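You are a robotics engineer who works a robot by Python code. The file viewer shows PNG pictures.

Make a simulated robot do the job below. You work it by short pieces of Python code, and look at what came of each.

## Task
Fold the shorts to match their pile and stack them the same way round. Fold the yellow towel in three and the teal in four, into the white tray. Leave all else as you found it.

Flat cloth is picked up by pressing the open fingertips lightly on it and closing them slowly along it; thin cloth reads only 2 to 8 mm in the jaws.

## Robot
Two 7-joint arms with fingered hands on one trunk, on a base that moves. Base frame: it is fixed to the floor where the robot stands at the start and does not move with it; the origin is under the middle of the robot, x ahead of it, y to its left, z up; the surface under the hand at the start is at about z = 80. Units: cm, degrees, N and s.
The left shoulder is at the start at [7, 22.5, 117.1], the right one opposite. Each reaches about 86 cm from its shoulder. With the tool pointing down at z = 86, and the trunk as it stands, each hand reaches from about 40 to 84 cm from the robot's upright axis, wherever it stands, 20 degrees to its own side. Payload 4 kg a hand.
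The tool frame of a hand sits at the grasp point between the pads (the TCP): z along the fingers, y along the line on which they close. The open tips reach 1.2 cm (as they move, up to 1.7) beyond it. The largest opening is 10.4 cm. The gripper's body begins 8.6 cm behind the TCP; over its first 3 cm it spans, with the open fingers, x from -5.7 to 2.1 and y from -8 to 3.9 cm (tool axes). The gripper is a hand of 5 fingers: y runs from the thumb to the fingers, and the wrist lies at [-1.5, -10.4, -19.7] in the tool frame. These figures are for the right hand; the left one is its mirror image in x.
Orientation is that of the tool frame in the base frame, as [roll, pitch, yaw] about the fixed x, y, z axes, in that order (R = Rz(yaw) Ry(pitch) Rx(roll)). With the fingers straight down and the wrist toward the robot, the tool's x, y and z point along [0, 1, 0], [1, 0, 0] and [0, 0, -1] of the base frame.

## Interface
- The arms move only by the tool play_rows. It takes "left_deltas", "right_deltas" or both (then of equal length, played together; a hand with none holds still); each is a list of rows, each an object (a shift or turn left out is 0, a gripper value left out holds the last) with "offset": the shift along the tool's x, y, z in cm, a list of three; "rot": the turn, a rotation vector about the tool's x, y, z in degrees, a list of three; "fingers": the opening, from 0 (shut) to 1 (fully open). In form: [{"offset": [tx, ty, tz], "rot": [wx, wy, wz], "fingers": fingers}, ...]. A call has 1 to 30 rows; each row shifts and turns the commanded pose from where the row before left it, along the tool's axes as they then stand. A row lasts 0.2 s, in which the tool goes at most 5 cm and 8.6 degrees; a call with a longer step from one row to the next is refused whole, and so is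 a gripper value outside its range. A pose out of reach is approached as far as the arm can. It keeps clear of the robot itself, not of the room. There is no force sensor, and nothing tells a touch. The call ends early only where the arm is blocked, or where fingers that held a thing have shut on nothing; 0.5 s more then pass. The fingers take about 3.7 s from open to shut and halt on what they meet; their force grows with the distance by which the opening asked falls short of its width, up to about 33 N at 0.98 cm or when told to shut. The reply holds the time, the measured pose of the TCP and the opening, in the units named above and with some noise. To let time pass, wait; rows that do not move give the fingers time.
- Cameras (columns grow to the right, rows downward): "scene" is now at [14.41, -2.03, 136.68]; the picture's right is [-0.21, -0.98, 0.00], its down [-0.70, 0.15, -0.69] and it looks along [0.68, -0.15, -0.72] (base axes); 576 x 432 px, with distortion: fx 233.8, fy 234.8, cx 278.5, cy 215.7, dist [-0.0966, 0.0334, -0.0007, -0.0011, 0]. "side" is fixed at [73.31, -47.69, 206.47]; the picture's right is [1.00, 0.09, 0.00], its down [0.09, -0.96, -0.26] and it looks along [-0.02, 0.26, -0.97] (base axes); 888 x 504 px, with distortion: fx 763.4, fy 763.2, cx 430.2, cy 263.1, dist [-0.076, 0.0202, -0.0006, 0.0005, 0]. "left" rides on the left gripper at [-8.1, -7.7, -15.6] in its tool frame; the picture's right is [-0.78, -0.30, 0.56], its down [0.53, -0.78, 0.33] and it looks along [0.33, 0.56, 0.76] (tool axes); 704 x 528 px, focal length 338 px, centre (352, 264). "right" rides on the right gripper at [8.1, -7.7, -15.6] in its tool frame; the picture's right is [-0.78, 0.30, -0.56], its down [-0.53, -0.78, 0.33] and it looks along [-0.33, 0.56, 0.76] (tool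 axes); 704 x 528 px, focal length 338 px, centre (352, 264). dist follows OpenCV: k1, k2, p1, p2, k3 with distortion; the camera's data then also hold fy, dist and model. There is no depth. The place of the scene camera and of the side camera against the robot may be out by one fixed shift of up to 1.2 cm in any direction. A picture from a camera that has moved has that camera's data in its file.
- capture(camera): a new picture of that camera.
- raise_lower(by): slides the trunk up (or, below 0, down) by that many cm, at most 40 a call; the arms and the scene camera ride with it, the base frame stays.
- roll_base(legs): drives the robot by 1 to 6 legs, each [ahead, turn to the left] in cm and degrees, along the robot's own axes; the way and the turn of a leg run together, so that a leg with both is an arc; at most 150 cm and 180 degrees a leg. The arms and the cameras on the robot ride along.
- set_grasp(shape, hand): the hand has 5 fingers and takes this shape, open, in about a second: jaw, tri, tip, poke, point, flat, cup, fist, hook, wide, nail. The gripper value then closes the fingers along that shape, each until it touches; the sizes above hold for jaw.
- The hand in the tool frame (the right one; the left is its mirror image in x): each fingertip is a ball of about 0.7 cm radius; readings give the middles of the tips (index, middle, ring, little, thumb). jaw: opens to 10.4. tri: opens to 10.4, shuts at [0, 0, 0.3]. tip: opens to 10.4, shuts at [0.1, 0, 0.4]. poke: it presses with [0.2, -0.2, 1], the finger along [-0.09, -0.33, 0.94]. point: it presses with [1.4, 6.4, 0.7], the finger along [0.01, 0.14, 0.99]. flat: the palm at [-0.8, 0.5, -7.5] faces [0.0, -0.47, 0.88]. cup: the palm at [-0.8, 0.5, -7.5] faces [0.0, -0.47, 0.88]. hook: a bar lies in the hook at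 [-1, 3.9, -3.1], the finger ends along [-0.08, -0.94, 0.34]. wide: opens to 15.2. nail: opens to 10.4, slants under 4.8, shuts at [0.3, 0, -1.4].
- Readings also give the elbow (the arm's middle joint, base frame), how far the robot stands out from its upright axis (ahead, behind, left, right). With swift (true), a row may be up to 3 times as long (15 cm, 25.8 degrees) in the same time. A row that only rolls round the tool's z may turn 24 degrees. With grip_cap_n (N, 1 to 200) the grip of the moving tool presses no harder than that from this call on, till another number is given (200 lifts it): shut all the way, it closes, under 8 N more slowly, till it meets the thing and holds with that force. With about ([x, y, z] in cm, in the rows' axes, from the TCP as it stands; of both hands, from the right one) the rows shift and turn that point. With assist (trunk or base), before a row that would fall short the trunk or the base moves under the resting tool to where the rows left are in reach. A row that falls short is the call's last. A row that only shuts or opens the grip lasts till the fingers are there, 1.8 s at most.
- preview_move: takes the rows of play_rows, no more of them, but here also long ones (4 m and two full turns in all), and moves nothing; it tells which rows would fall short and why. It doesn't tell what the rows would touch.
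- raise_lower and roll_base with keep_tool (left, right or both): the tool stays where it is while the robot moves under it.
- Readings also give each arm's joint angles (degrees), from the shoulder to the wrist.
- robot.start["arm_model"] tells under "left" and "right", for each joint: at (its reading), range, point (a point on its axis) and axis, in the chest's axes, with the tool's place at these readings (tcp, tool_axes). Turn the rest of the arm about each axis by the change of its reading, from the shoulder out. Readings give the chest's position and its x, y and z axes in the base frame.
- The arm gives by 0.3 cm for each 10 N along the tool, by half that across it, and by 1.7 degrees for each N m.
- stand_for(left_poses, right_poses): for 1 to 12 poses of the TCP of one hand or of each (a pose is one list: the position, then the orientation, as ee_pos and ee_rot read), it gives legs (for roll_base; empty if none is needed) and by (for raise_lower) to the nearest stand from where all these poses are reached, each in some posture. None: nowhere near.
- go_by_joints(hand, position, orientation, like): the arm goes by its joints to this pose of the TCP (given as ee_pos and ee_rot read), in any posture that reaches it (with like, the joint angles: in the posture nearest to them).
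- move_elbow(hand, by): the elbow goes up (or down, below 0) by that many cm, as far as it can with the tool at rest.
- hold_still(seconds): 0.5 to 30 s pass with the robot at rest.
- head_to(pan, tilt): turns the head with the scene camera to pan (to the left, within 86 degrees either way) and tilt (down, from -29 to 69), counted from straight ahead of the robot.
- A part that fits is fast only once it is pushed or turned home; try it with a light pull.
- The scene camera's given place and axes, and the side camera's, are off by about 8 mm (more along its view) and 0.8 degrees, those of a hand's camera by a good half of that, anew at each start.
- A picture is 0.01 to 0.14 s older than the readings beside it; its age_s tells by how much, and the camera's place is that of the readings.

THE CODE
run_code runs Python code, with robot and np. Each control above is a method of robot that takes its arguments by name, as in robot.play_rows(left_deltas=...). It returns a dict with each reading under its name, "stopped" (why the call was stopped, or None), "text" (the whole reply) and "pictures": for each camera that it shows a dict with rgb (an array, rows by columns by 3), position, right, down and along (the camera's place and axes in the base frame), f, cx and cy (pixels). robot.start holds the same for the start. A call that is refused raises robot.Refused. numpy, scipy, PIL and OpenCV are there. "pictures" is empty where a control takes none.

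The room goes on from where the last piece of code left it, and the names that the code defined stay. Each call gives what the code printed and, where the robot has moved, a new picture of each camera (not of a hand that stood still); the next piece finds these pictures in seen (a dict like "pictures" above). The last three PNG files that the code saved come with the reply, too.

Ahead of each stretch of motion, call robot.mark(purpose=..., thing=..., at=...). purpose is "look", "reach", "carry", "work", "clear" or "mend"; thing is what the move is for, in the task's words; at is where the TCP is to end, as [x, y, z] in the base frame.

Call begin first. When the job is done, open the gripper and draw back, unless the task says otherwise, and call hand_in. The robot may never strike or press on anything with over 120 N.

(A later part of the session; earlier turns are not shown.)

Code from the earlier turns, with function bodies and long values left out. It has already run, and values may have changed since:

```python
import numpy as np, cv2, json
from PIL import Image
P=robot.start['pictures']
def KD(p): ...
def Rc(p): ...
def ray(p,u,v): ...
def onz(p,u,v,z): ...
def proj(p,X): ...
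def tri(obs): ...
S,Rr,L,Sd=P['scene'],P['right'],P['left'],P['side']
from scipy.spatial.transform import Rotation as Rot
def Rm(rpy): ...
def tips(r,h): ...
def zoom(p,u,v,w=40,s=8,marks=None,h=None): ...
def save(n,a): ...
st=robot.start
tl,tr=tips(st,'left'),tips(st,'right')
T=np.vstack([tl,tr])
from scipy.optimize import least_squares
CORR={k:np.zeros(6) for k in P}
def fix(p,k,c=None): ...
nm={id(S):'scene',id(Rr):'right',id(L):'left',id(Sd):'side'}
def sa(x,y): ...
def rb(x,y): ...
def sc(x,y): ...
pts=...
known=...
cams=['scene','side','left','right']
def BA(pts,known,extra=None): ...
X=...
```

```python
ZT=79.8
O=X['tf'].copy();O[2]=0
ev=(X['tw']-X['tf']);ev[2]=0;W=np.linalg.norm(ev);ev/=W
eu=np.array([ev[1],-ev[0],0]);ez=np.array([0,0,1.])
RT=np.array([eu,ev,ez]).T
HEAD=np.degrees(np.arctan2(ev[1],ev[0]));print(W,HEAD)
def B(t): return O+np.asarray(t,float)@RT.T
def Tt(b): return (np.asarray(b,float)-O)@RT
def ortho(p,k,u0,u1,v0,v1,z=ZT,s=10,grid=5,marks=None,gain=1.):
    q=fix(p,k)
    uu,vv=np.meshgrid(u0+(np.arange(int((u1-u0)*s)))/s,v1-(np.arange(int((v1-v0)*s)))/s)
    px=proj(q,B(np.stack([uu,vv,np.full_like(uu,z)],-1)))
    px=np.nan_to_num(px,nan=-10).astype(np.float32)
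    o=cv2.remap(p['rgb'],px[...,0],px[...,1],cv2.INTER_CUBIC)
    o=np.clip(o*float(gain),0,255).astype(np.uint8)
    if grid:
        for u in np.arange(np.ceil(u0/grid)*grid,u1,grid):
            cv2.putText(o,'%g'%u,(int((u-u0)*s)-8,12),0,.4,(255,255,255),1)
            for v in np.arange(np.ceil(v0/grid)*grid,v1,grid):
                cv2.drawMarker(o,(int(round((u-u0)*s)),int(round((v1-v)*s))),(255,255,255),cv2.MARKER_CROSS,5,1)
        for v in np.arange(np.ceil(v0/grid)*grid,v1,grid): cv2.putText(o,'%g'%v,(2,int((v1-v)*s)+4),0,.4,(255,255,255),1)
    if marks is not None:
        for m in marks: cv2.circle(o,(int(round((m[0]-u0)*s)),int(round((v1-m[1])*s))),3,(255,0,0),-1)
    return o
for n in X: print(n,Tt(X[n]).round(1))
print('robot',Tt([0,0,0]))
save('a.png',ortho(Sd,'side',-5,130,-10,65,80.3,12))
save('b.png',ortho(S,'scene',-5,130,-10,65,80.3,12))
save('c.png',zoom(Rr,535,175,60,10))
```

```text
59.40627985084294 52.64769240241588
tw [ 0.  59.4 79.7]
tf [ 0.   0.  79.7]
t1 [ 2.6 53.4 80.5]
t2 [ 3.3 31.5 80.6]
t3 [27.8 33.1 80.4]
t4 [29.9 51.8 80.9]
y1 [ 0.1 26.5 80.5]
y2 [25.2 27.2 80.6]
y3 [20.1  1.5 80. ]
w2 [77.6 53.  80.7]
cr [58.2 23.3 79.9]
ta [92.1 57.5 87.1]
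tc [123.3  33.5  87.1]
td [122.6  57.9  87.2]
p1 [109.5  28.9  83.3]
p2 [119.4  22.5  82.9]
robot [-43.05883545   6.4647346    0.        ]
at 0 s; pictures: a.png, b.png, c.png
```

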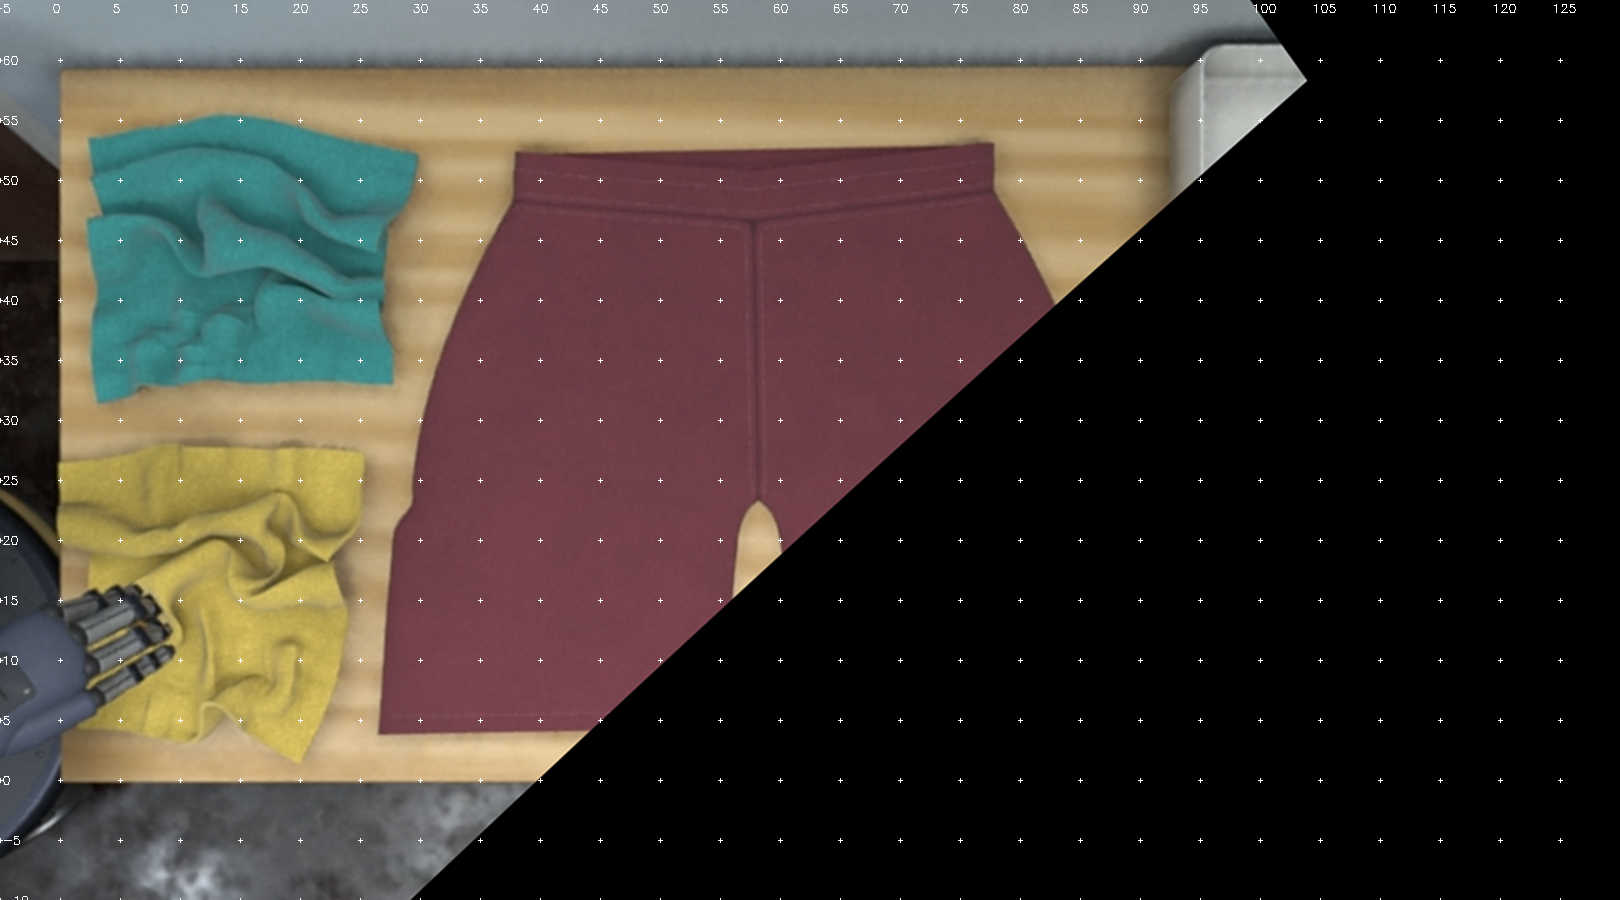

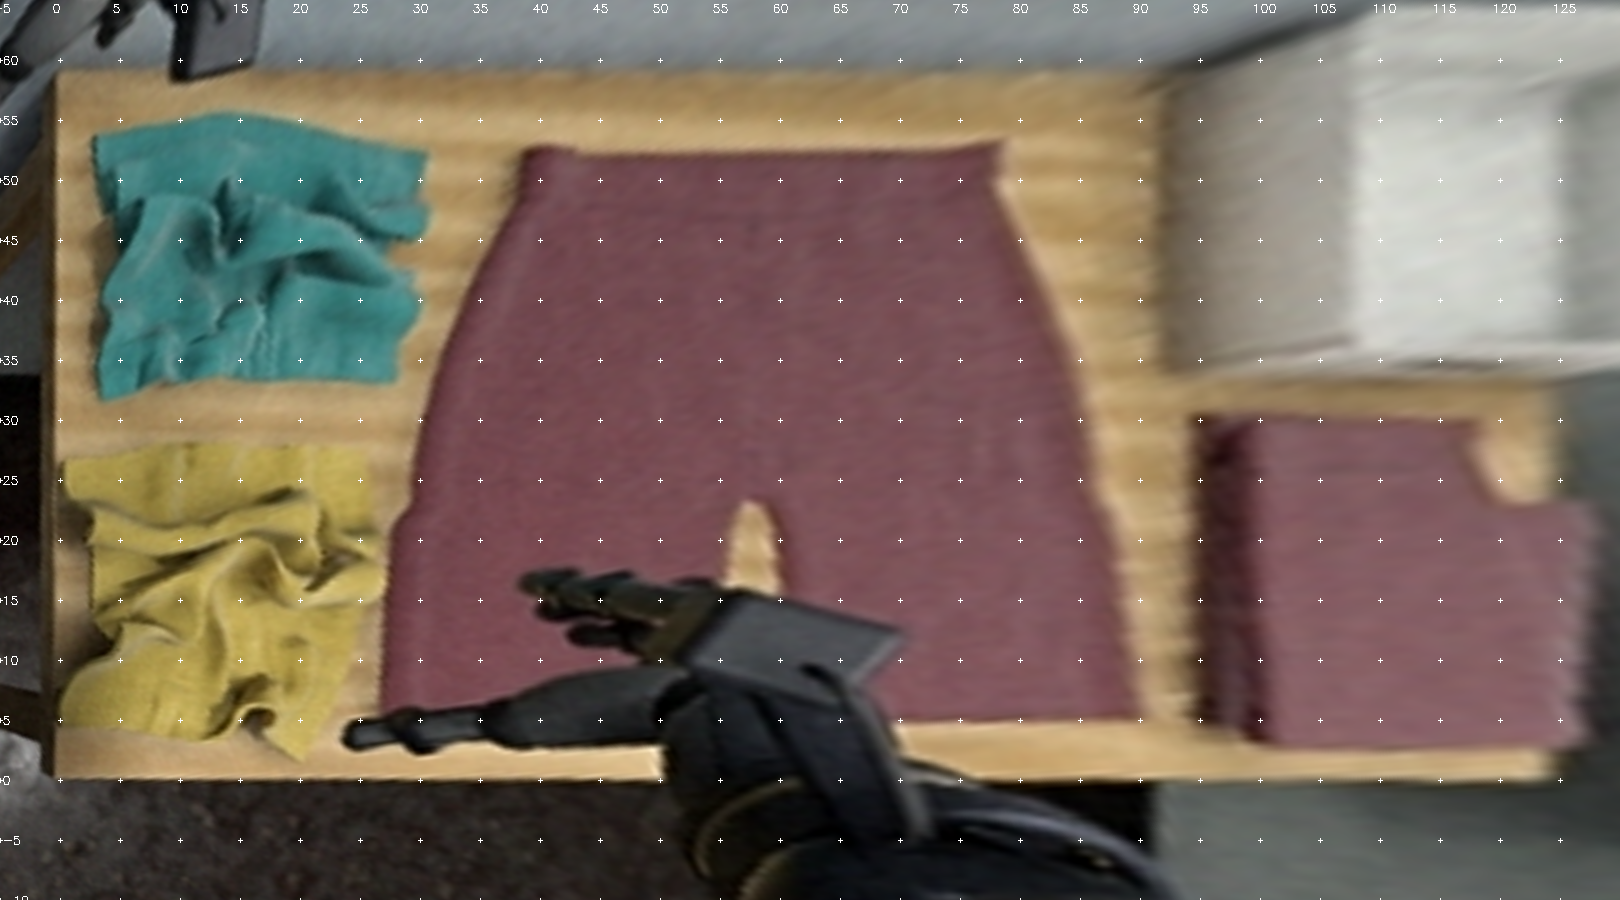

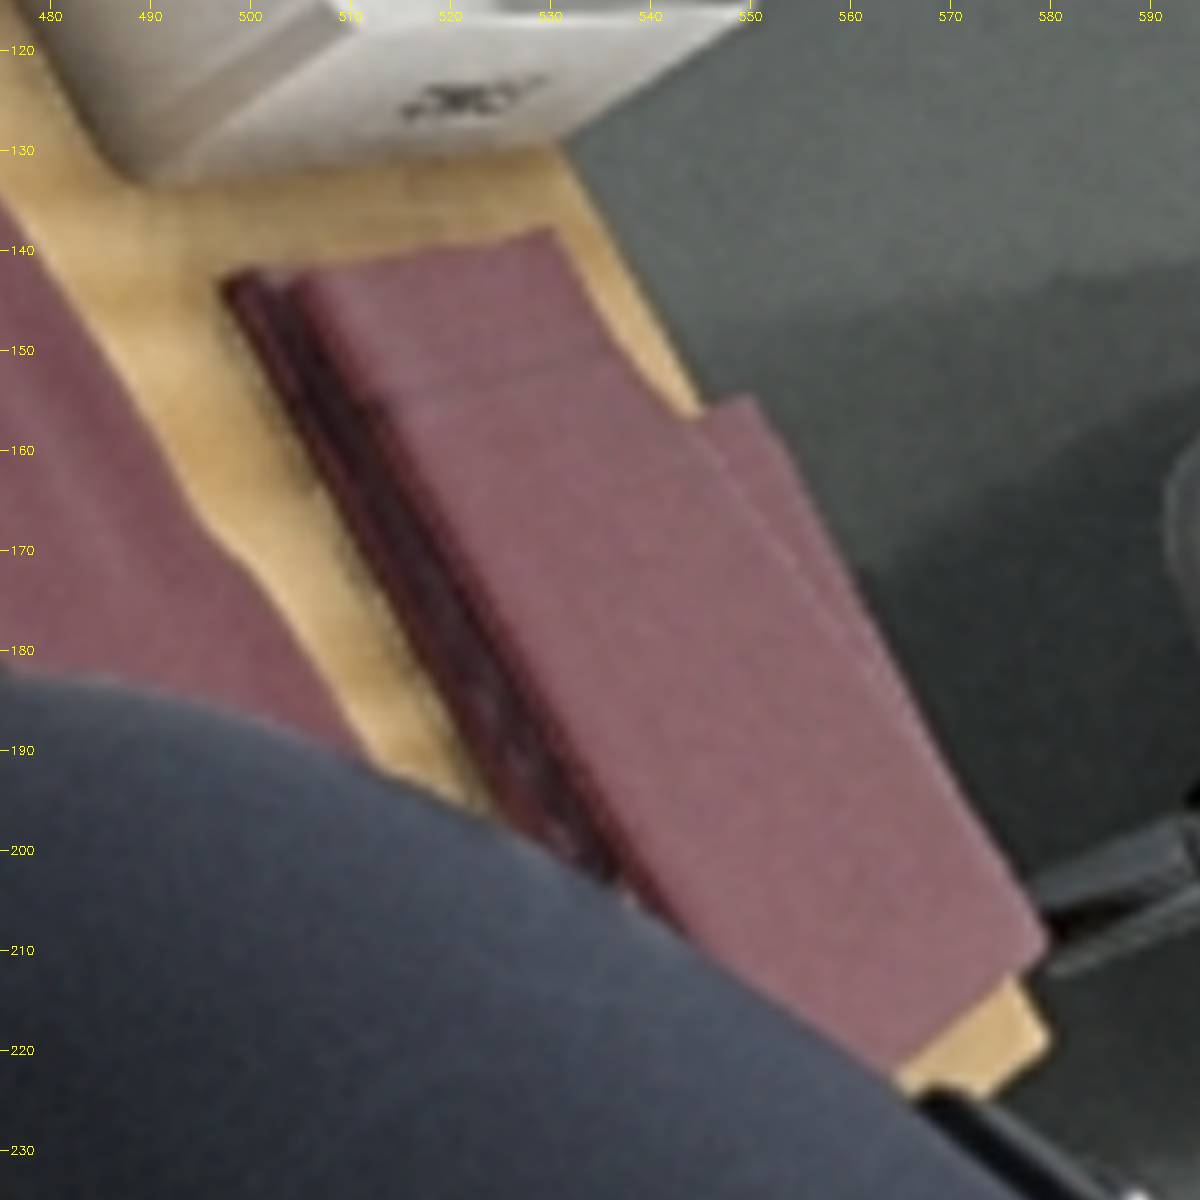

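```python
robot.mark(purpose="look",thing="floor beside the table",at=[43.6,-27.5,102.5])
r=robot.head_to(pan=-84,tilt=36)
print(r['text'])
```

```text
time: 1.8
left_ee_pos: [50.47, 11.47, 95.09]
left_ee_rot: [-180.0, 0.0, 90.0]
left_opening: 10.37
left_shape: jaw
left_fingertips: [[-0.58, 5.81, 0.26], [1.1, 5.91, 0.41], [2.8, 6.01, 0.01], [4.3, 5.69, -1.95], [0.06, -5.98, 0.21]]
left_joint angles: [48.9, 29.8, -46.8, 122.3, 30.2, -105.8, 56.3]
left_elbow: [30.0, 37.6, 98.8]
right_ee_pos: [43.62, -27.46, 102.51]
right_ee_rot: [180.0, 0.0, 90.0]
right_opening: 10.37
right_shape: jaw
right_fingertips: [[0.55, 5.81, 0.21], [-1.07, 5.9, 0.41], [-2.78, 5.86, 0.08], [-4.29, 5.71, -1.89], [-0.06, -5.92, 0.18]]
right_joint angles: [38.9, 59.5, -17.4, 136.6, 58.4, -102.3, 48.4]
right_elbow: [19.3, -50.6, 104.8]
trunk travel left (down, up): [-66.6, 27.4]
robot x, y, heading: [-0.05, -0.13, 0.2]
stands out: [58.0, 27.0, 45.0, 59.0]
chest position: [0.02, -0.01, 117.05]
chest axes: [[1.0, 0.0001, -0.0001], [-0.0001, 1.0, 0.0001], [0.0001, -0.0001, 1.0]]
head pan, tilt: [-83.9, 36.1]
at 2 s; pictures: scene, side
```

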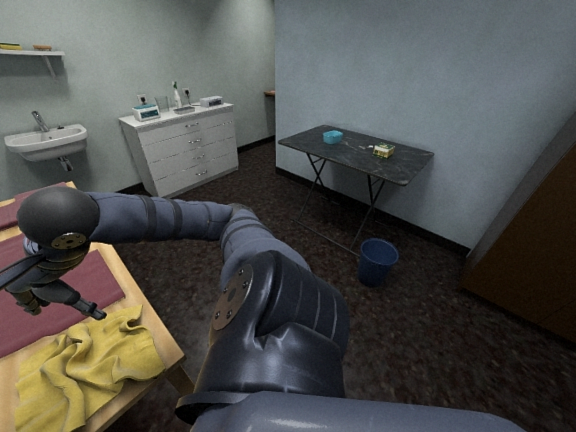

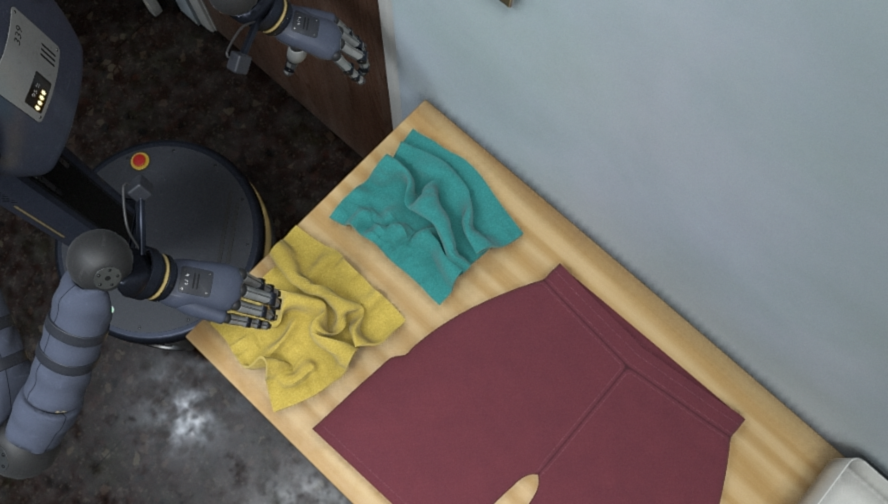

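```python
S2=seen['scene'];nm[id(S2)]='scene';q=fix(S2,'scene')
for n,(u,v,z) in dict(bin=(370,285,0),cup=(460,288,0),cup2=(575,343,0),tab1=(405,184,74),tab2=(279,142,74),dr1=(158,198,0),dr2=(238,168,0),wall=(276,172,0)).items(): print(n,Tt(onz(q,u,v,z)).round(0))
save('a.png',np.array(Image.fromarray(S2['rgb']).resize((1440,1080),Image.LANCZOS)))
import inspect
print([m for m in dir(robot) if not m.startswith('_')])
```

```text
bin [ -11. -116.    0.]
cup [ -63. -158.    0.]
cup2 [-119. -160.    0.]
tab1 [  -7. -131.   74.]
tab2 [  91. -131.   74.]
dr1 [214. -64.   0.]
dr2 [ 205. -172.    0.]
wall [ 159. -198.    0.]
['Refused', 'start']
at 2 s; pictures: a.png
```

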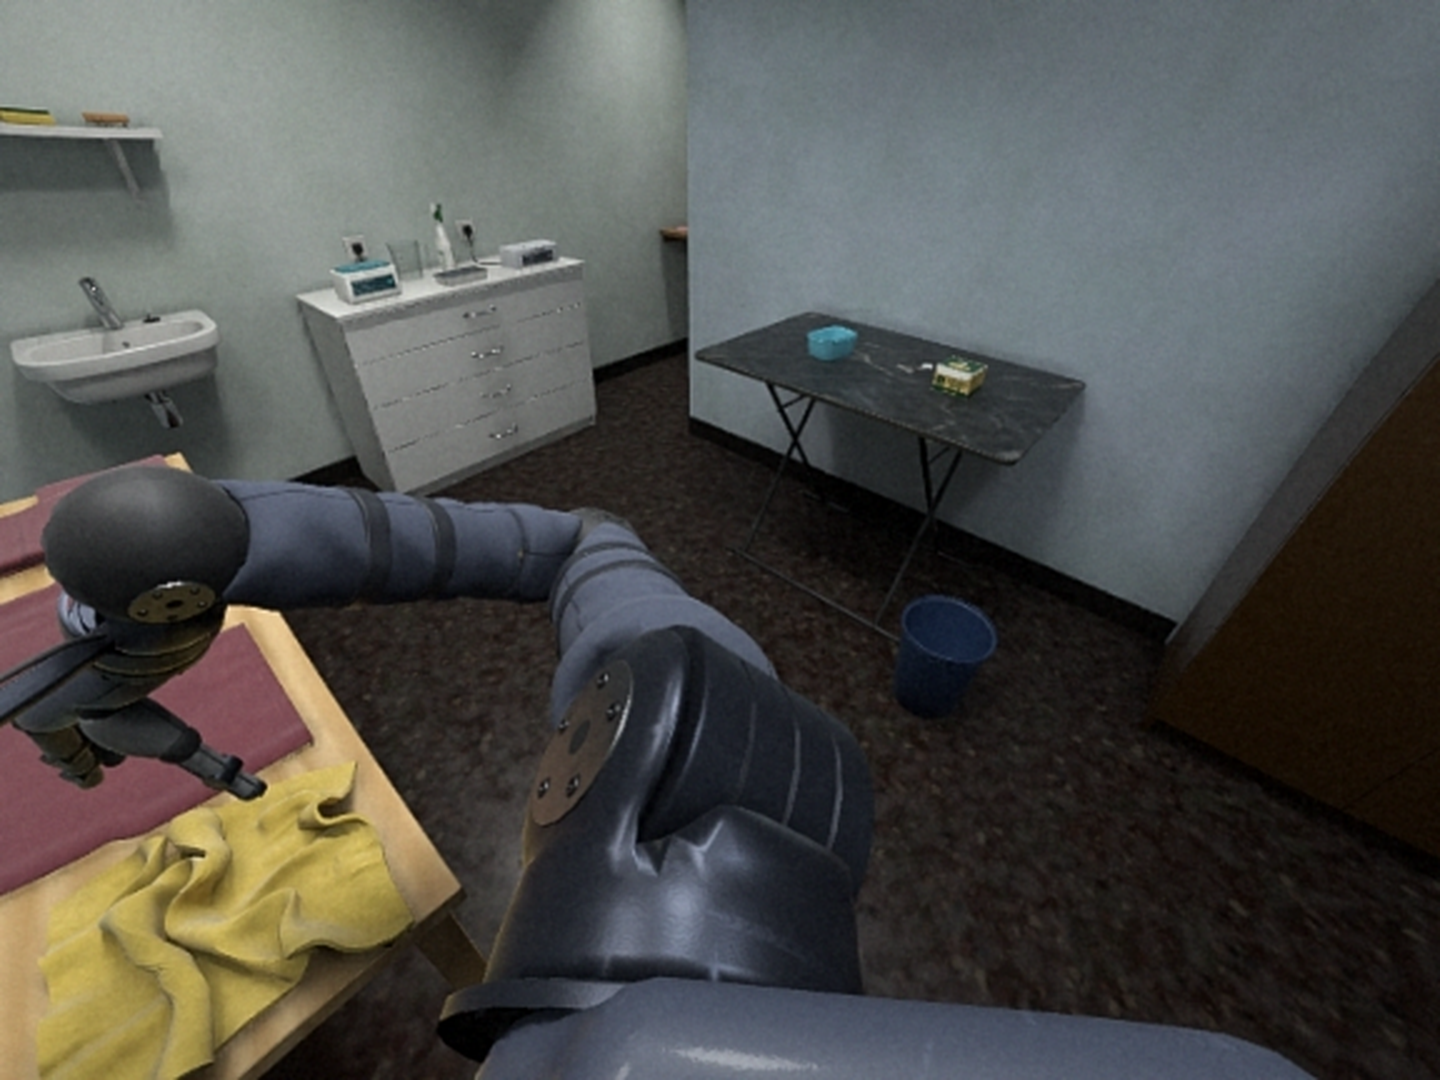

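```python
AM=robot.start['arm_model']
def rodr(a,t):
    K=np.array([[0,-a[2],a[1]],[a[2],0,-a[0]],[-a[1],a[0],0]]);return np.eye(3)+np.sin(t)*K+(1-np.cos(t))*K@K
ARM={}
for h in AM:
    m=AM[h];ax=np.array(m['axis'],float);ax/=np.linalg.norm(ax,axis=1)[:,None]
    ARM[h]=dict(at=np.array(m['at']),rng=np.array(m['range']),pt=np.array(m['point']),ax=ax,tcp=np.array(m['tcp']),R=Rot.from_matrix(np.array(m['tool_axes']).T).as_matrix())
def fk(h,q):
    m=ARM[h];R=np.eye(3);t=np.zeros(3);ps=[];axs=[]
    for i in range(7):
        ps.append(R@m['pt'][i]+t);axs.append(R@m['ax'][i])
        Ri=rodr(m['ax'][i],np.radians(q[i]-m['at'][i]));ti=m['pt'][i]-Ri@m['pt'][i]
        t=R@ti+t;R=R@Ri
    return R@m['tcp']+t,R@m['R'],np.array(ps),np.array(axs)
def ik(h,p,R,q0=None,it=80,mg=3):
    m=ARM[h];q=np.array(m['at'] if q0 is None else q0,float);lo,hi=m['rng'][:,0]+mg,m['rng'][:,1]-mg
    lo=lo.copy();lo[3]=15
    for k in range(it):
        x,Rx,ps,axs=fk(h,q)
        e=np.concatenate([p-x,20*cv2.Rodrigues(R@Rx.T)[0].ravel()])
        if np.linalg.norm(e)<.03: break
        J=np.vstack([np.cross(axs,x-ps).T,20*axs.T])
        w=np.ones(7)
        for _ in range(2):
            Jw=J*w;dq=w*(Jw.T@np.linalg.solve(Jw@Jw.T+2*np.eye(6),e))
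            bad=((q<=lo+1e-6)&(dq<0))|((q>=hi-1e-6)&(dq>0))
            if not bad.any():break
            w[bad]=0
        dq=np.degrees(dq);n=np.abs(dq).max()
        if n>15:dq*=15/n
        q=np.clip(q+dq,lo,hi)
    return q,np.linalg.norm(e)
def Rz(a): return rodr(np.array([0,0,1.]),np.radians(a))
def tool(yaw,tilt=0,side=0):
    # table frame; yaw = direction thumb->fingers (deg from +u); tilt>0: fingertips point forward (wrist lower, back); side: about tool y
    R0=np.array([[0,1,0],[1,0,0],[0,0,-1.]]).T
    return Rz(yaw)@R0@rodr(np.array([1.,0,0]),np.radians(-tilt))@rodr(np.array([0,1.,0]),np.radians(side))
print(tool(0,30)[:,2],tool(0,0,20)[:,2])
def chain(h,stand,poses,q0=None):
    u,v,hd,z=stand;Rs=Rz(hd);out=[];q=q0
    for p,R in poses:
        q,e=ik(h,Rs.T@(np.array(p)-[u,v,z]),Rs.T@R,q)
        x,Rx,ps,axs=fk(h,q)
        out.append((e,q,Rs@ps[3]+[u,v,z]))
    return out
def foldposes(p0,p1,yaw0,yaw1,t0,t1,n=6,hk=.8):
    p0,p1=np.array(p0,float),np.array(p1,float);r=np.linalg.norm(p1-p0)/2;out=[]
    for a in np.linspace(0,1,n+1):
        s=(1-np.cos(a*np.pi))/2
        out.append((p0+(p1-p0)*s+[0,0,hk*r*np.sin(a*np.pi)],tool(yaw0+(yaw1-yaw0)*a,t0+(t1-t0)*a)))
    return out
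import itertools,time
t0=time.time();res=[]
for u,v,hd,z in itertools.product([70,80,90],[-24,-30],[115,130,145],[112,120]):
    a=chain('right',(u,v,hd,z),foldposes([39,49,81],[77,50,82],165,175,0,25,4))
    b=chain('left',(u,v,hd,z),foldposes([28,7,81],[88,8,82],170,165,0,25,4))
    res.append((round(sum(x[0] for x in a+b),1),u,v,hd,z,[round(x[0],1) for x in a],[round(x[0],1) for x in b]))
for x in sorted(res)[:14]:print(x)
print(time.time()-t0)
```

```text
[ 0.5        0.        -0.8660254] [ 0.          0.34202014 -0.93969262]
(np.float64(19.1), 90, -24, 145, 112, [np.float64(4.1), np.float64(0.0), np.float64(0.0), np.float64(0.0), np.float64(0.0)], [np.float64(0.0), np.float64(0.0), np.float64(0.0), np.float64(7.7), np.float64(7.3)])
(np.float64(20.4), 90, -24, 145, 120, [np.float64(5.6), np.float64(0.3), np.float64(0.0), np.float64(0.0), np.float64(0.0)], [np.float64(0.0), np.float64(0.0), np.float64(0.0), np.float64(8.4), np.float64(6.1)])
(np.float64(24.7), 80, -24, 130, 112, [np.float64(3.3), np.float64(0.0), np.float64(0.0), np.float64(0.0), np.float64(0.0)], [np.float64(0.0), np.float64(0.0), np.float64(0.0), np.float64(10.1), np.float64(11.2)])
(np.float64(25.7), 80, -24, 130, 120, [np.float64(4.8), np.float64(0.0), np.float64(0.0), np.float64(0.0), np.float64(0.0)], [np.float64(0.0), np.float64(0.0), np.float64(0.0), np.float64(10.9), np.float64(10.0)])
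(np.float64(26.2), 80, -24, 145, 112, [np.float64(0.0), np.float64(0.0), np.float64(0.0), np.float64(0.0), np.float64(0.0)], [np.float64(0.0), np.float64(0.0), np.float64(0.0), np.float64(14.5), np.float64(11.7)])
(np.float64(26.3), 80, -24, 145, 120, [np.float64(0.8), np.float64(0.0), np.float64(0.0), np.float64(0.0), np.float64(0.0)], [np.float64(0.0), np.float64(0.0), np.float64(0.0), np.float64(14.7), np.float64(10.8)])
(np.float64(27.6), 90, -24, 130, 112, [np.float64(8.5), np.float64(3.8), np.float64(0.0), np.float64(0.0), np.float64(0.0)], [np.float64(0.0), np.float64(0.0), np.float64(0.0), np.float64(3.6), np.float64(11.6)])
(np.float64(30.0), 90, -24, 130, 120, [np.float64(10.2), np.float64(4.4), np.float64(0.0), np.float64(0.0), np.float64(0.0)], [np.float64(0.0), np.float64(0.0), np.float64(0.0), np.float64(4.8), np.float64(10.6)])
(np.float64(30.7), 90, -30, 145, 112, [np.float64(7.4), np.float64(3.2), np.float64(0.0), np.float64(0.0), np.float64(0.0)], [np.float64(0.0), np.float64(0.0), np.float64(0.0), np.float64(9.3), np.float64(10.9)])
(np.float64(31.1), 80, -24, 115, 112, [np.float64(7.9), np.float64(3.6), np.float64(0.0), np.float64(0.0), np.float64(0.0)], [np.float64(0.0), np.float64(0.0), np.float64(0.0), np.float64(5.8), np.float64(13.8)])
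(np.float64(32.0), 90, -24, 115, 112, [np.float64(13.5), np.float64(8.4), np.float64(1.8), np.float64(0.0), np.float64(0.0)], [np.float64(0.0), np.float64(0.0), np.float64(0.0), np.float64(0.0), np.float64(8.3)])
(np.float64(32.4), 90, -30, 145, 120, [np.float64(9.0), np.float64(3.7), np.float64(0.0), np.float64(0.0), np.float64(0.0)], [np.float64(0.0), np.float64(0.0), np.float64(0.0), np.float64(9.5), np.float64(10.1)])
(np.float64(33.1), 70, -24, 115, 120, [np.float64(4.7), np.float64(0.3), np.float64(0.0), np.float64(0.0), np.float64(0.0)], [np.float64(0.0), np.float64(0.0), np.float64(0.0), np.float64(13.1), np.float64(14.9)])
(np.float64(33.6), 80, -24, 115, 120, [np.float64(9.5), np.float64(4.2), np.float64(0.0), np.float64(0.0), np.float64(0.0)], [np.float64(0.0), np.float64(0.0), np.float64(0.0), np.float64(6.9), np.float64(13.0)])
2.7190611362457275
at 2 s; pictures: none, as the robot has not moved
```

```python
a=ortho(Rr,'right',88,128,-3,37,83.1,18,gain=1.4);b=ortho(S,'scene',88,128,-3,37,83.1,18,gain=1.5)
save('a.png',np.hstack([a,b]))
ims=[robot.capture(camera='right')['pictures']['right']['rgb'].astype(float) for i in range(8)]
q=dict(Rr);q['rgb']=np.clip((np.mean(ims,0)-40)*2.2,0,255).astype(np.uint8)
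save('b.png',zoom(q,538,178,48,12))
```

```text
at 2 s; pictures: a.png, b.png
```

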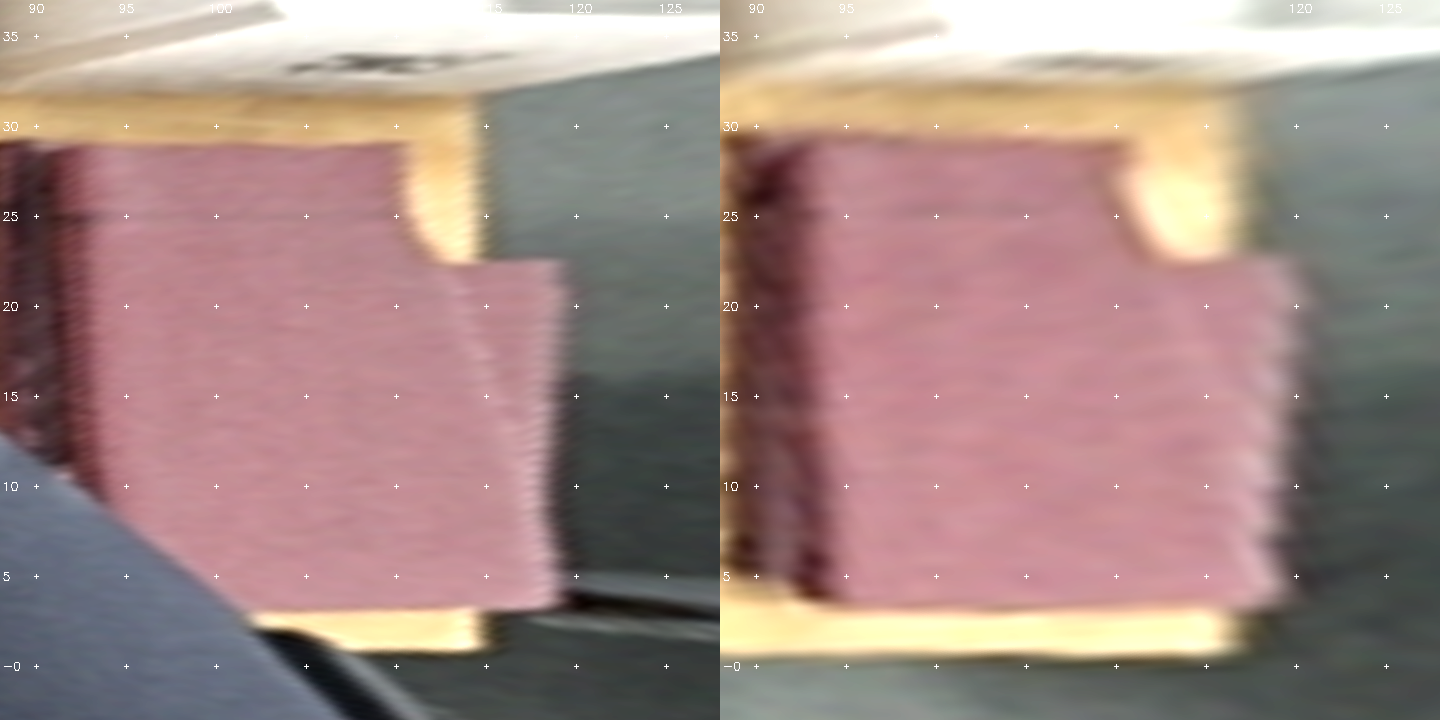

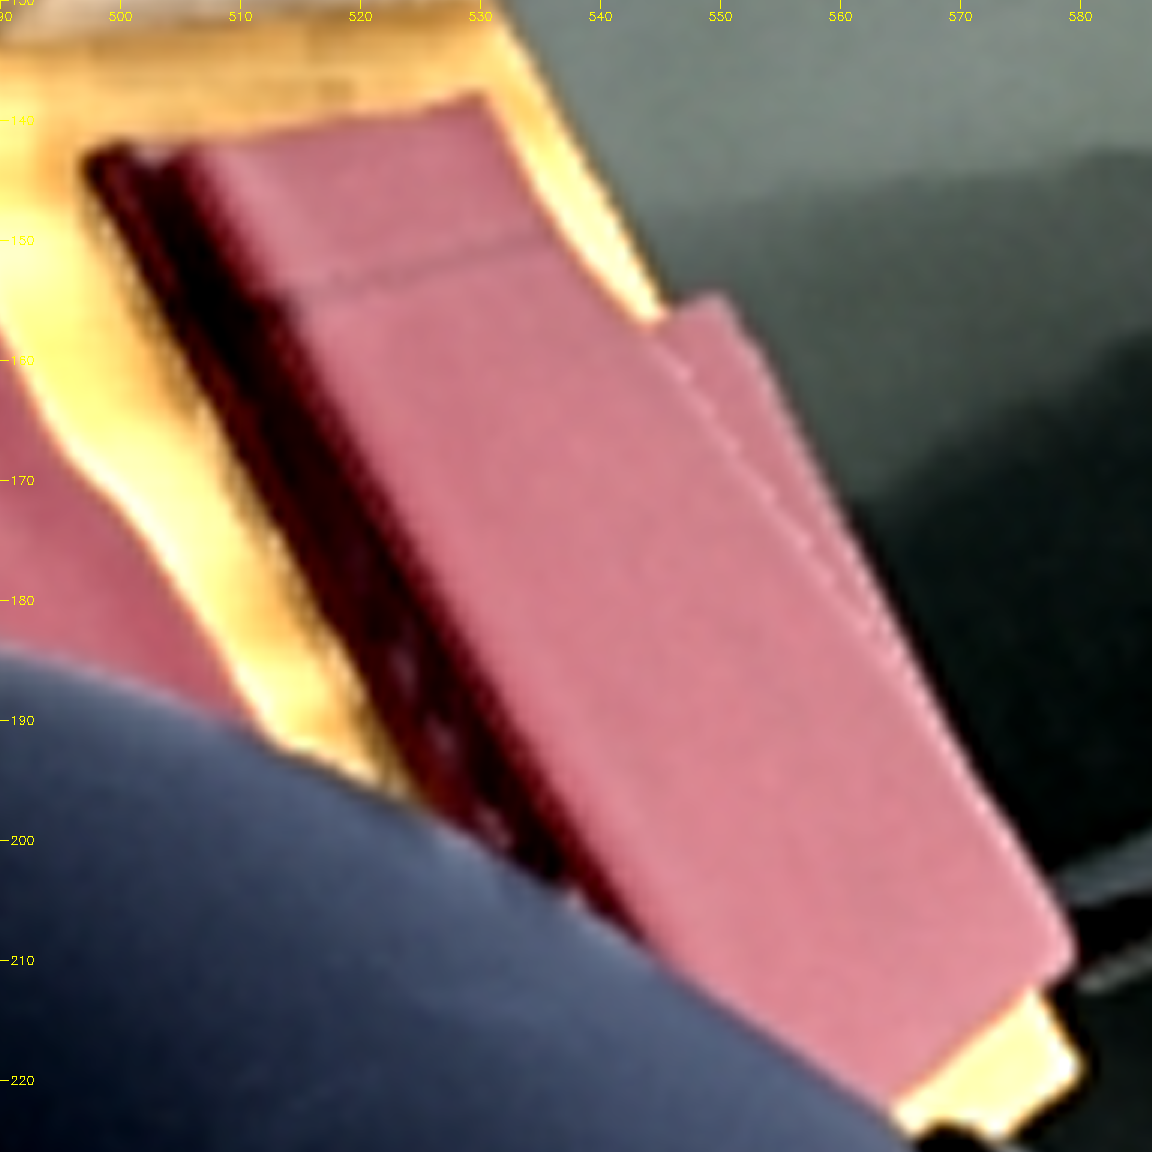

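```python
def pose6(p,R): return [round(float(x),2) for x in list(B(p))+list(Rot.from_matrix(RT@R).as_euler('xyz',degrees=True))]
def endof(legs,s):
    u,v,h=s
    for a,t in legs:
        if abs(t)<1e-6: u+=a*np.cos(np.radians(h));v+=a*np.sin(np.radians(h))
        else:
            r=a/np.radians(t);u+=r*(np.sin(np.radians(h+t))-np.sin(np.radians(h)));v-=r*(np.cos(np.radians(h+t))-np.cos(np.radians(h)));h+=t
    return np.array([u,v,h])
s0=[*Tt([0,0,0])[:2],90-HEAD]
for name,lp in dict(A=[([28,7,81],tool(170,0,10)),([58,7,105],tool(170,10,10)),([88,8,82],tool(175,20,15))],
                    B=[([28,7,81],tool(20,0,0)),([58,7,105],tool(0,-10,0)),([88,8,82],tool(0,-15,0))]).items():
    rp=[([39,49,81],tool(170,0,-15)),([58,49,96],tool(175,10,-15)),([77,50,82],tool(180,25,-15))]
    try:
        r=robot.stand_for(left_poses=[pose6(*p) for p in lp],right_poses=[pose6(*p) for p in rp])
        print(name,r['text'][:400]); 
        if r.get('legs'): print(endof(r['legs'],s0))
    except Exception as e: print(name,e)
def score(h,stand,poses,q0=None):
    u,v,hd,z=stand;Rs=Rz(hd);q=q0;es=[]
    for p,R in poses:
        pl=Rs.T@(np.array(p)-[u,v,z]);Rl=Rs.T@R
        q,e=ik(h,pl,Rl,q,it=40)
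        x,Rx,ps,axs=fk(h,q)
        cam=x+Rx@np.array([8.1 if h=='right' else -8.1,-7.7,-15.6])
        pen=0
        for c,rad in((ps[5],6),(cam,4),(ps[3],6),((ps[3]+ps[5])/2,5)):
            d=np.hypot(max(c[0]-2,0),max(abs(c[1])-10,0))-14-rad; pen+=max(0,-d)
        es.append(round(float(e+pen),1))
    return es
for fam in 'AB':
    res=[]
    for u,v,hd,z in itertools.product([55,65,75,85,95],[-22,-28,-34],[100,115,130,145,160],[114]):
        a=score('right',(u,v,hd,z),[([39,49,81],tool(170,0,-15)),([58,49,96],tool(175,10,-15)),([77,50,82],tool(180,25,-15))])
        lp=[([28,7,81],tool(170,0,10)),([58,7,105],tool(170,10,10)),([88,8,82],tool(175,20,15))] if fam=='A' else [([28,7,81],tool(20,0,0)),([58,7,105],tool(0,-10,0)),([88,8,82],tool(0,-15,0))]
        b=score('left',(u,v,hd,z),lp)
        res.append((round(sum(a+b),1),u,v,hd,z,a,b))
    for x in sorted(res)[:8]:print(fam,x)
```

```text
A legs: None
by: None
B legs: None
by: None
A (18.4, 85, -22, 130, 114, [3.5, 0.0, 0.0], [0.0, 0.0, 14.9])
A (18.9, 85, -22, 115, 114, [8.4, 0.0, 0.0], [0.0, 0.0, 10.5])
A (19.0, 95, -22, 130, 114, [9.7, 0.0, 0.0], [0.0, 0.0, 9.3])
A (19.2, 75, -22, 115, 114, [2.8, 0.0, 0.0], [0.0, 0.0, 16.4])
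A (19.2, 95, -22, 145, 114, [4.8, 0.0, 0.0], [0.0, 0.0, 14.4])
A (19.6, 75, -22, 100, 114, [7.9, 0.0, 0.0], [0.0, 0.0, 11.7])
A (20.5, 65, -22, 100, 114, [2.8, 0.0, 0.0], [0.0, 0.0, 17.7])
A (20.7, 95, -22, 115, 114, [14.9, 0.8, 0.0], [0.0, 0.0, 5.0])
B (5.2, 75, -22, 115, 114, [2.8, 0.0, 0.0], [0.0, 0.0, 2.4])
B (5.6, 65, -22, 100, 114, [2.8, 0.0, 0.0], [0.0, 0.0, 2.8])
B (6.0, 85, -22, 130, 114, [3.5, 0.0, 0.0], [0.0, 0.0, 2.5])
B (7.6, 85, -28, 130, 114, [6.8, 0.0, 0.0], [0.0, 0.0, 0.8])
B (7.9, 75, -22, 100, 114, [7.9, 0.0, 0.0], [0.0, 0.0, 0.0])
B (8.1, 75, -28, 115, 114, [6.4, 0.0, 0.0], [0.0, 0.0, 1.7])
B (8.4, 85, -22, 115, 114, [8.4, 0.0, 0.0], [0.0, 0.0, 0.0])
B (10.5, 65, -22, 115, 114, [0.0, 0.0, 0.0], [0.0, 0.0, 10.5])
at 2 s; pictures: scene, side
```

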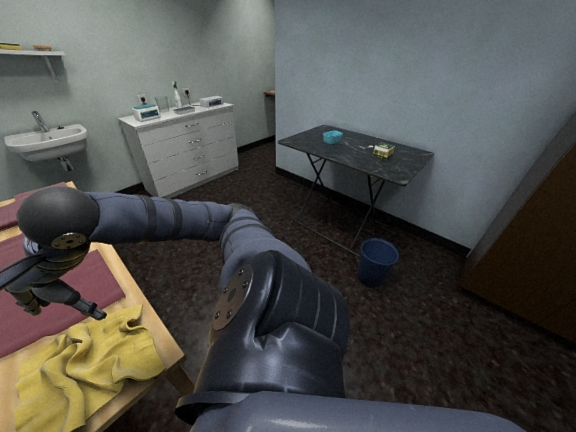

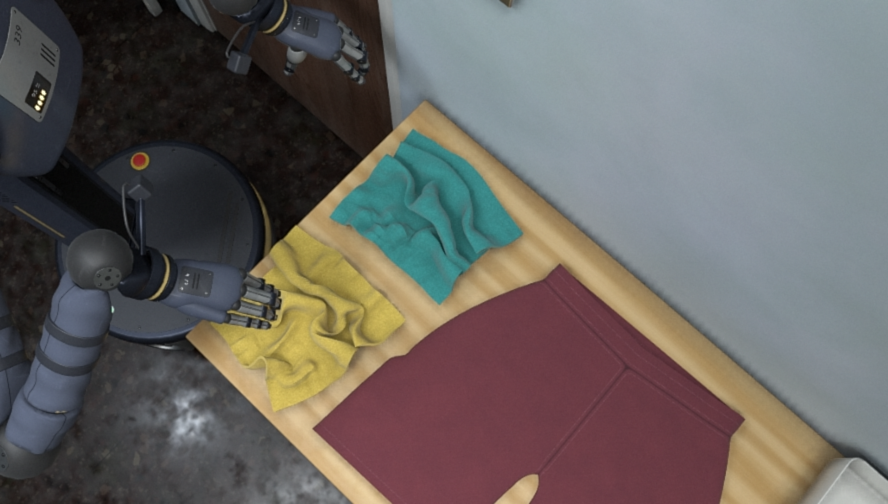

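```python
im=cv2.resize(Sd['rgb'][:,:444],None,fx=2.5,fy=2.5,interpolation=cv2.INTER_CUBIC);im=np.clip(im*1.8,0,255).astype(np.uint8)
q=fix(Sd,'side')
for z,r_,c in((30,27,(255,0,0)),(80,12,(0,255,0)),(80,20,(0,255,255)),(100,14,(255,255,0))):
    a=np.linspace(0,2*np.pi,60);pp=proj(q,np.stack([r_*np.cos(a),r_*np.sin(a),z+0*a],-1))*2.5
    cv2.polylines(im,[pp.astype(np.int32)],True,c,1)
save('a.png',im)
res=[]
for u,v,hd,z in itertools.product([70,75,80,85],[-23,-26,-29],[110,118,126,134],[106,112,118]):
    a=score('right',(u,v,hd,z),[([39,48.5,81],tool(165,0,-20)),([58,49,96],tool(175,10,-15)),([77,49.5,82],tool(180,25,-15))])
    b=score('left',(u,v,hd,z),[([28,7.5,81],tool(15,0,0)),([58,8,105],tool(5,-10,0)),([88,8.5,82],tool(0,-20,0))])
    res.append((round(sum(a+b),1),u,v,hd,z,a,b))
for x in sorted(res)[:16]:print(x)
```

```text
(3.2, 75, -23, 110, 106, [2.9, 0.0, 0.0], [0.0, 0.0, 0.3])
(3.6, 75, -23, 110, 112, [3.6, 0.0, 0.0], [0.0, 0.0, 0.0])
(4.1, 80, -23, 118, 106, [3.1, 0.0, 0.0], [0.0, 0.0, 1.0])
(4.5, 85, -23, 126, 106, [3.4, 0.0, 0.0], [0.0, 0.0, 1.1])
(4.8, 75, -23, 110, 118, [4.8, 0.0, 0.0], [0.0, 0.0, 0.0])
(4.8, 80, -23, 118, 112, [3.8, 0.0, 0.0], [0.0, 0.0, 1.0])
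(5.0, 75, -26, 110, 106, [4.6, 0.0, 0.0], [0.0, 0.0, 0.4])
(5.0, 80, -26, 118, 106, [4.7, 0.0, 0.0], [0.0, 0.0, 0.3])
(5.2, 75, -23, 118, 106, [0.4, 0.0, 0.0], [0.0, 0.0, 4.8])
(5.2, 85, -26, 126, 106, [4.9, 0.0, 0.0], [0.0, 0.0, 0.3])
(5.2, 85, -23, 126, 112, [4.1, 0.0, 0.0], [0.0, 0.0, 1.1])
(5.6, 80, -26, 118, 112, [5.5, 0.0, 0.0], [0.0, 0.0, 0.1])
(5.6, 80, -23, 110, 106, [5.6, 0.0, 0.0], [0.0, 0.0, 0.0])
(5.6, 85, -23, 134, 106, [0.9, 0.0, 0.0], [0.0, 0.0, 4.7])
(5.7, 75, -26, 110, 112, [5.4, 0.0, 0.0], [0.0, 0.0, 0.3])
(5.8, 80, -23, 126, 106, [0.6, 0.0, 0.0], [0.0, 0.0, 5.2])
at 2 s; pictures: a.png
```

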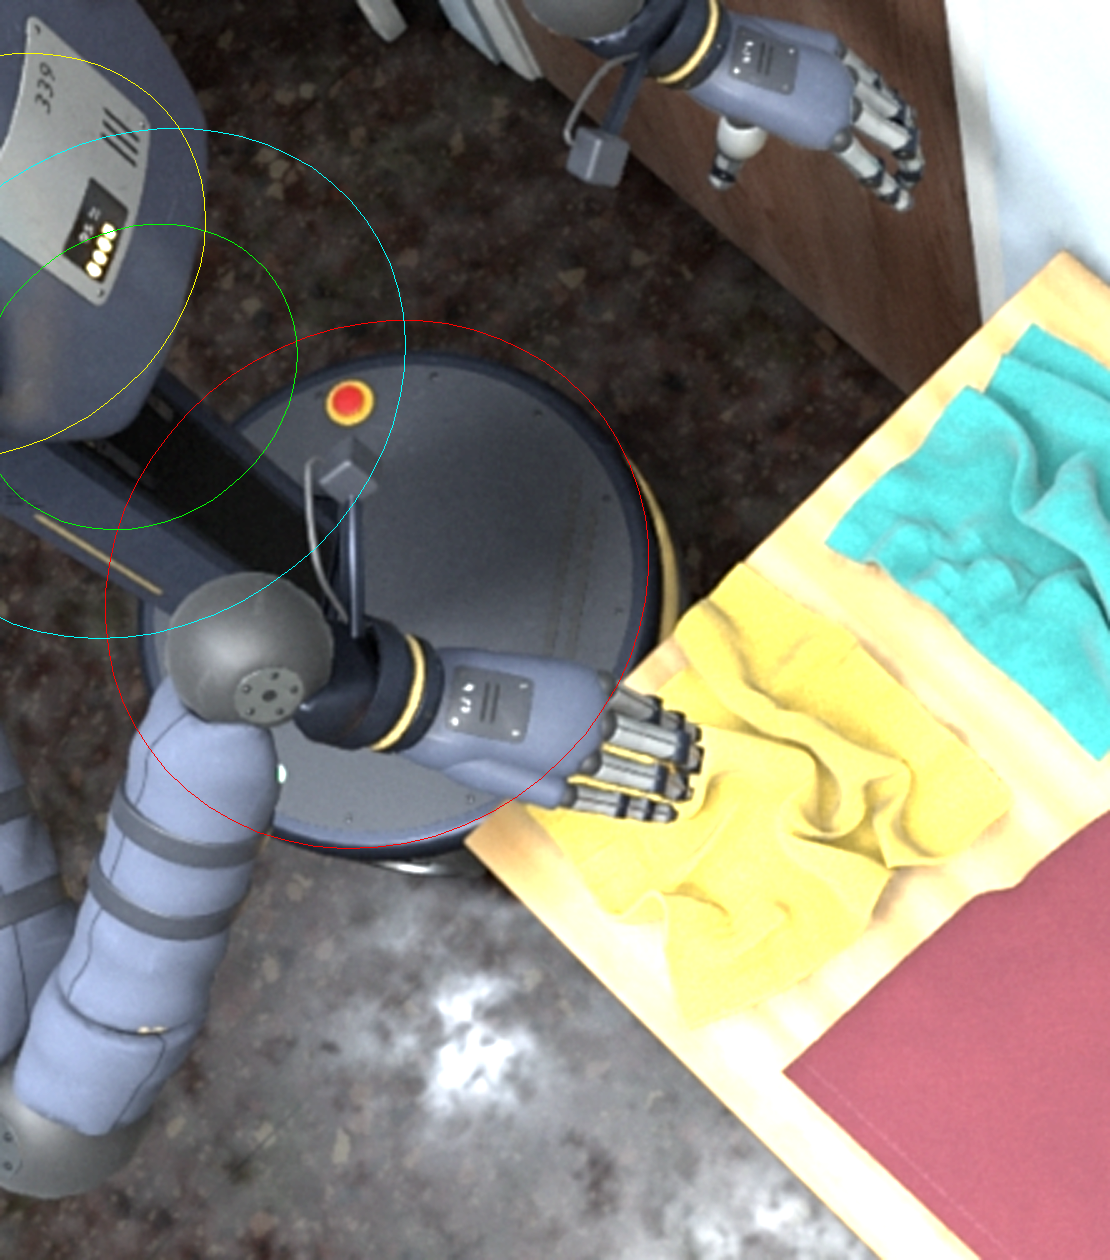

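```python
from scipy.spatial.transform import Slerp
last=robot.start
def cur(h,r=None):
    r=r or last
    return Tt(r[h+'_ee_pos']),RT.T@Rm(r[h+'_ee_rot'])
def rows(p0,R0,poses):
    out=[];p,R=np.array(p0,float),R0
    for x in poses:
        p1,R1=np.array(x[0],float),x[1]
        d={'offset':[round(float(a),4) for a in R.T@(p1-p)],'rot':[round(float(a),4) for a in Rot.from_matrix(R.T@R1).as_rotvec(degrees=True)]}
        if len(x)>2 and x[2] is not None: d['fingers']=float(np.clip(x[2],0,1))
        out.append(d);p,R=p1,R1
    return out
def mystand(r=None):
    r=r or last
    c=Tt(r['chest position']);a=RT.T@np.array(r['chest axes'][0]);return (c[0],c[1],np.degrees(np.arctan2(a[1],a[0])),c[2])
def hyp(stand,poses):
    m=mystand();Rr_=Rz(m[2]-stand[2])
    return [(Rr_@(np.array(p,float)-[stand[0],stand[1],stand[3]])+[m[0],m[1],m[3]],Rr_@R) for p,R,*_ in poses]
def prev(stand=None,left=None,right=None):
    k={}
    for h,ps in(('left',left),('right',right)):
        if ps is not None: k[h+'_deltas']=rows(*cur(h),hyp(stand,ps) if stand else ps)
    return robot.preview_move(**k)['text']
for stand in[(72,-23,112,112),(75,-23,118,112),(80,-24,126,112),(76,-26,118,112)]:
    print(stand)
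    print(' R',prev(stand,right=[([45,40,92],tool(150,0,-20)),([39,48.5,81],tool(165,0,-20)),([58,49,96],tool(175,10,-15)),([77,49.5,82],tool(180,25,-15))]))
    print(' L',prev(stand,left=[([28,7.5,90],tool(30,0,0)),([28,7.5,81],tool(15,0,0)),([40,7.5,99],tool(10,0,0)),([58,8,105],tool(5,-10,0)),([76,8,99],tool(5,-15,0)),([88,8.5,82],tool(0,-20,0))]))
```

```text
(72, -23, 112, 112)
 R right hand would fall short: row 2 (row 2: the arm is stretched; short by 1.9 cm and 2.0 degrees; another posture of the arm reaches the last pose; with assist the robot looks for a place from which the rows are in reach)
right fingertips at the last pose, as now bent (base frame): [[66.9, -26.5, 89.1], [68.5, -27.2, 89.5], [69.8, -28.1, 90.2], [70.2, -29.5, 92.1], [63.4, -36.7, 84.4]]
 L left hand would fall short: row 6 (row 6: the arm would meet the robot's body; short by 5.5 cm and 1.0 degrees; no clear posture reaches the last pose from here; it does with the tool turned by [-14.0, -5.0, -4.0] degrees about the base axes; with assist the robot looks for a place from which the rows are in reach)
left fingertips at the last pose, as now bent (base frame): [[20.7, -31.4, 84.8], [22.2, -32.1, 84.7], [23.7, -32.9, 85.1], [25.0, -33.8, 86.9], [25.3, -21.4, 88.9]]
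(75, -23, 118, 112)
 R right hand would fall short: row 2 (row 2: the arm is stretched; short by 1.4 cm and 1.0 degrees; another posture of the arm reaches the last pose; with assist the robot looks for a place from which the rows are in reach)
right fingertips at the last pose, as now bent (base frame): [[65.2, -30.8, 89.1], [66.7, -31.6, 89.5], [67.9, -32.6, 90.2], [68.2, -34.1, 92.1], [60.7, -40.5, 84.4]]
 L left hand would fall short: row 6 (row 6: the arm would meet the robot's body; short by 6.1 cm and 2.0 degrees; no clear posture reaches the last pose from here; it does with the tool turned by [-14.0, -4.0, -4.0] degrees about the base axes; with assist the robot looks for a place from which the rows are in reach)
left fingertips at the last pose, as now bent (base frame): [[18.7, -30.7, 84.8], [20.1, -31.6, 84.7], [21.5, -32.6, 85.1], [22.7, -33.6, 86.9], [24.4, -21.3, 88.9]]
(80, -24, 126, 112)
 R right hand would fall short: row 2 (row 2: the arm is stretched; short by 2.6 cm and 3.0 degrees; another posture of the arm reaches the last pose; with assist the robot looks for a place from which the rows are in reach)
right fingertips at the last pose, as now bent (base frame): [[64.0, -36.1, 89.1], [65.4, -37.1, 89.5], [66.4, -38.3, 90.2], [66.5, -39.8, 92.1], [58.2, -45.1, 84.4]]
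 L left hand would fall short: row 6 (row 6: the arm would meet the robot's body; short by 5.7 cm and 2.0 degrees; no clear posture reaches the last pose from here; it does with the tool turned by [-14.0, -2.0, -4.0] degrees about the base axes; with assist the robot looks for a place from which the rows are in reach)
left fingertips at the last pose, as now bent (base frame): [[18.0, -29.6, 84.8], [19.3, -30.6, 84.7], [20.6, -31.8, 85.1], [21.6, -33.0, 86.9], [24.9, -21.0, 88.9]]
(76, -26, 118, 112)
 R right hand would fall short: row 2, 3 (row 2: the arm is stretched; short by 5.1 cm and 5.0 degrees; another posture of the arm reaches the last pose; with assist the robot looks for a place from which the rows are in reach)
right fingertips at the last pose, as now bent (base frame): [[68.3, -31.3, 89.1], [69.8, -32.1, 89.5], [71.0, -33.1, 90.2], [71.3, -34.6, 92.1], [63.8, -41.0, 84.4]]
 L left hand would fall short: row 6 (row 6: the arm would meet the robot's body; short by 5.5 cm and 1.0 degrees; no clear posture reaches the last pose from here; it does with the tool turned by [-14.0, -4.0, -4.0] degrees about the base axes; with assist the robot looks for a place from which the rows are in reach)
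left fingertips at the last pose, as now bent (base frame): [[21.8, -31.2, 84.8], [23.3, -32.1, 84.7], [24.7, -33.1, 85.1], [25.8, -34.1, 86.9], [27.5, -21.8, 88.9]]
at 2 s; pictures: scene, side
```

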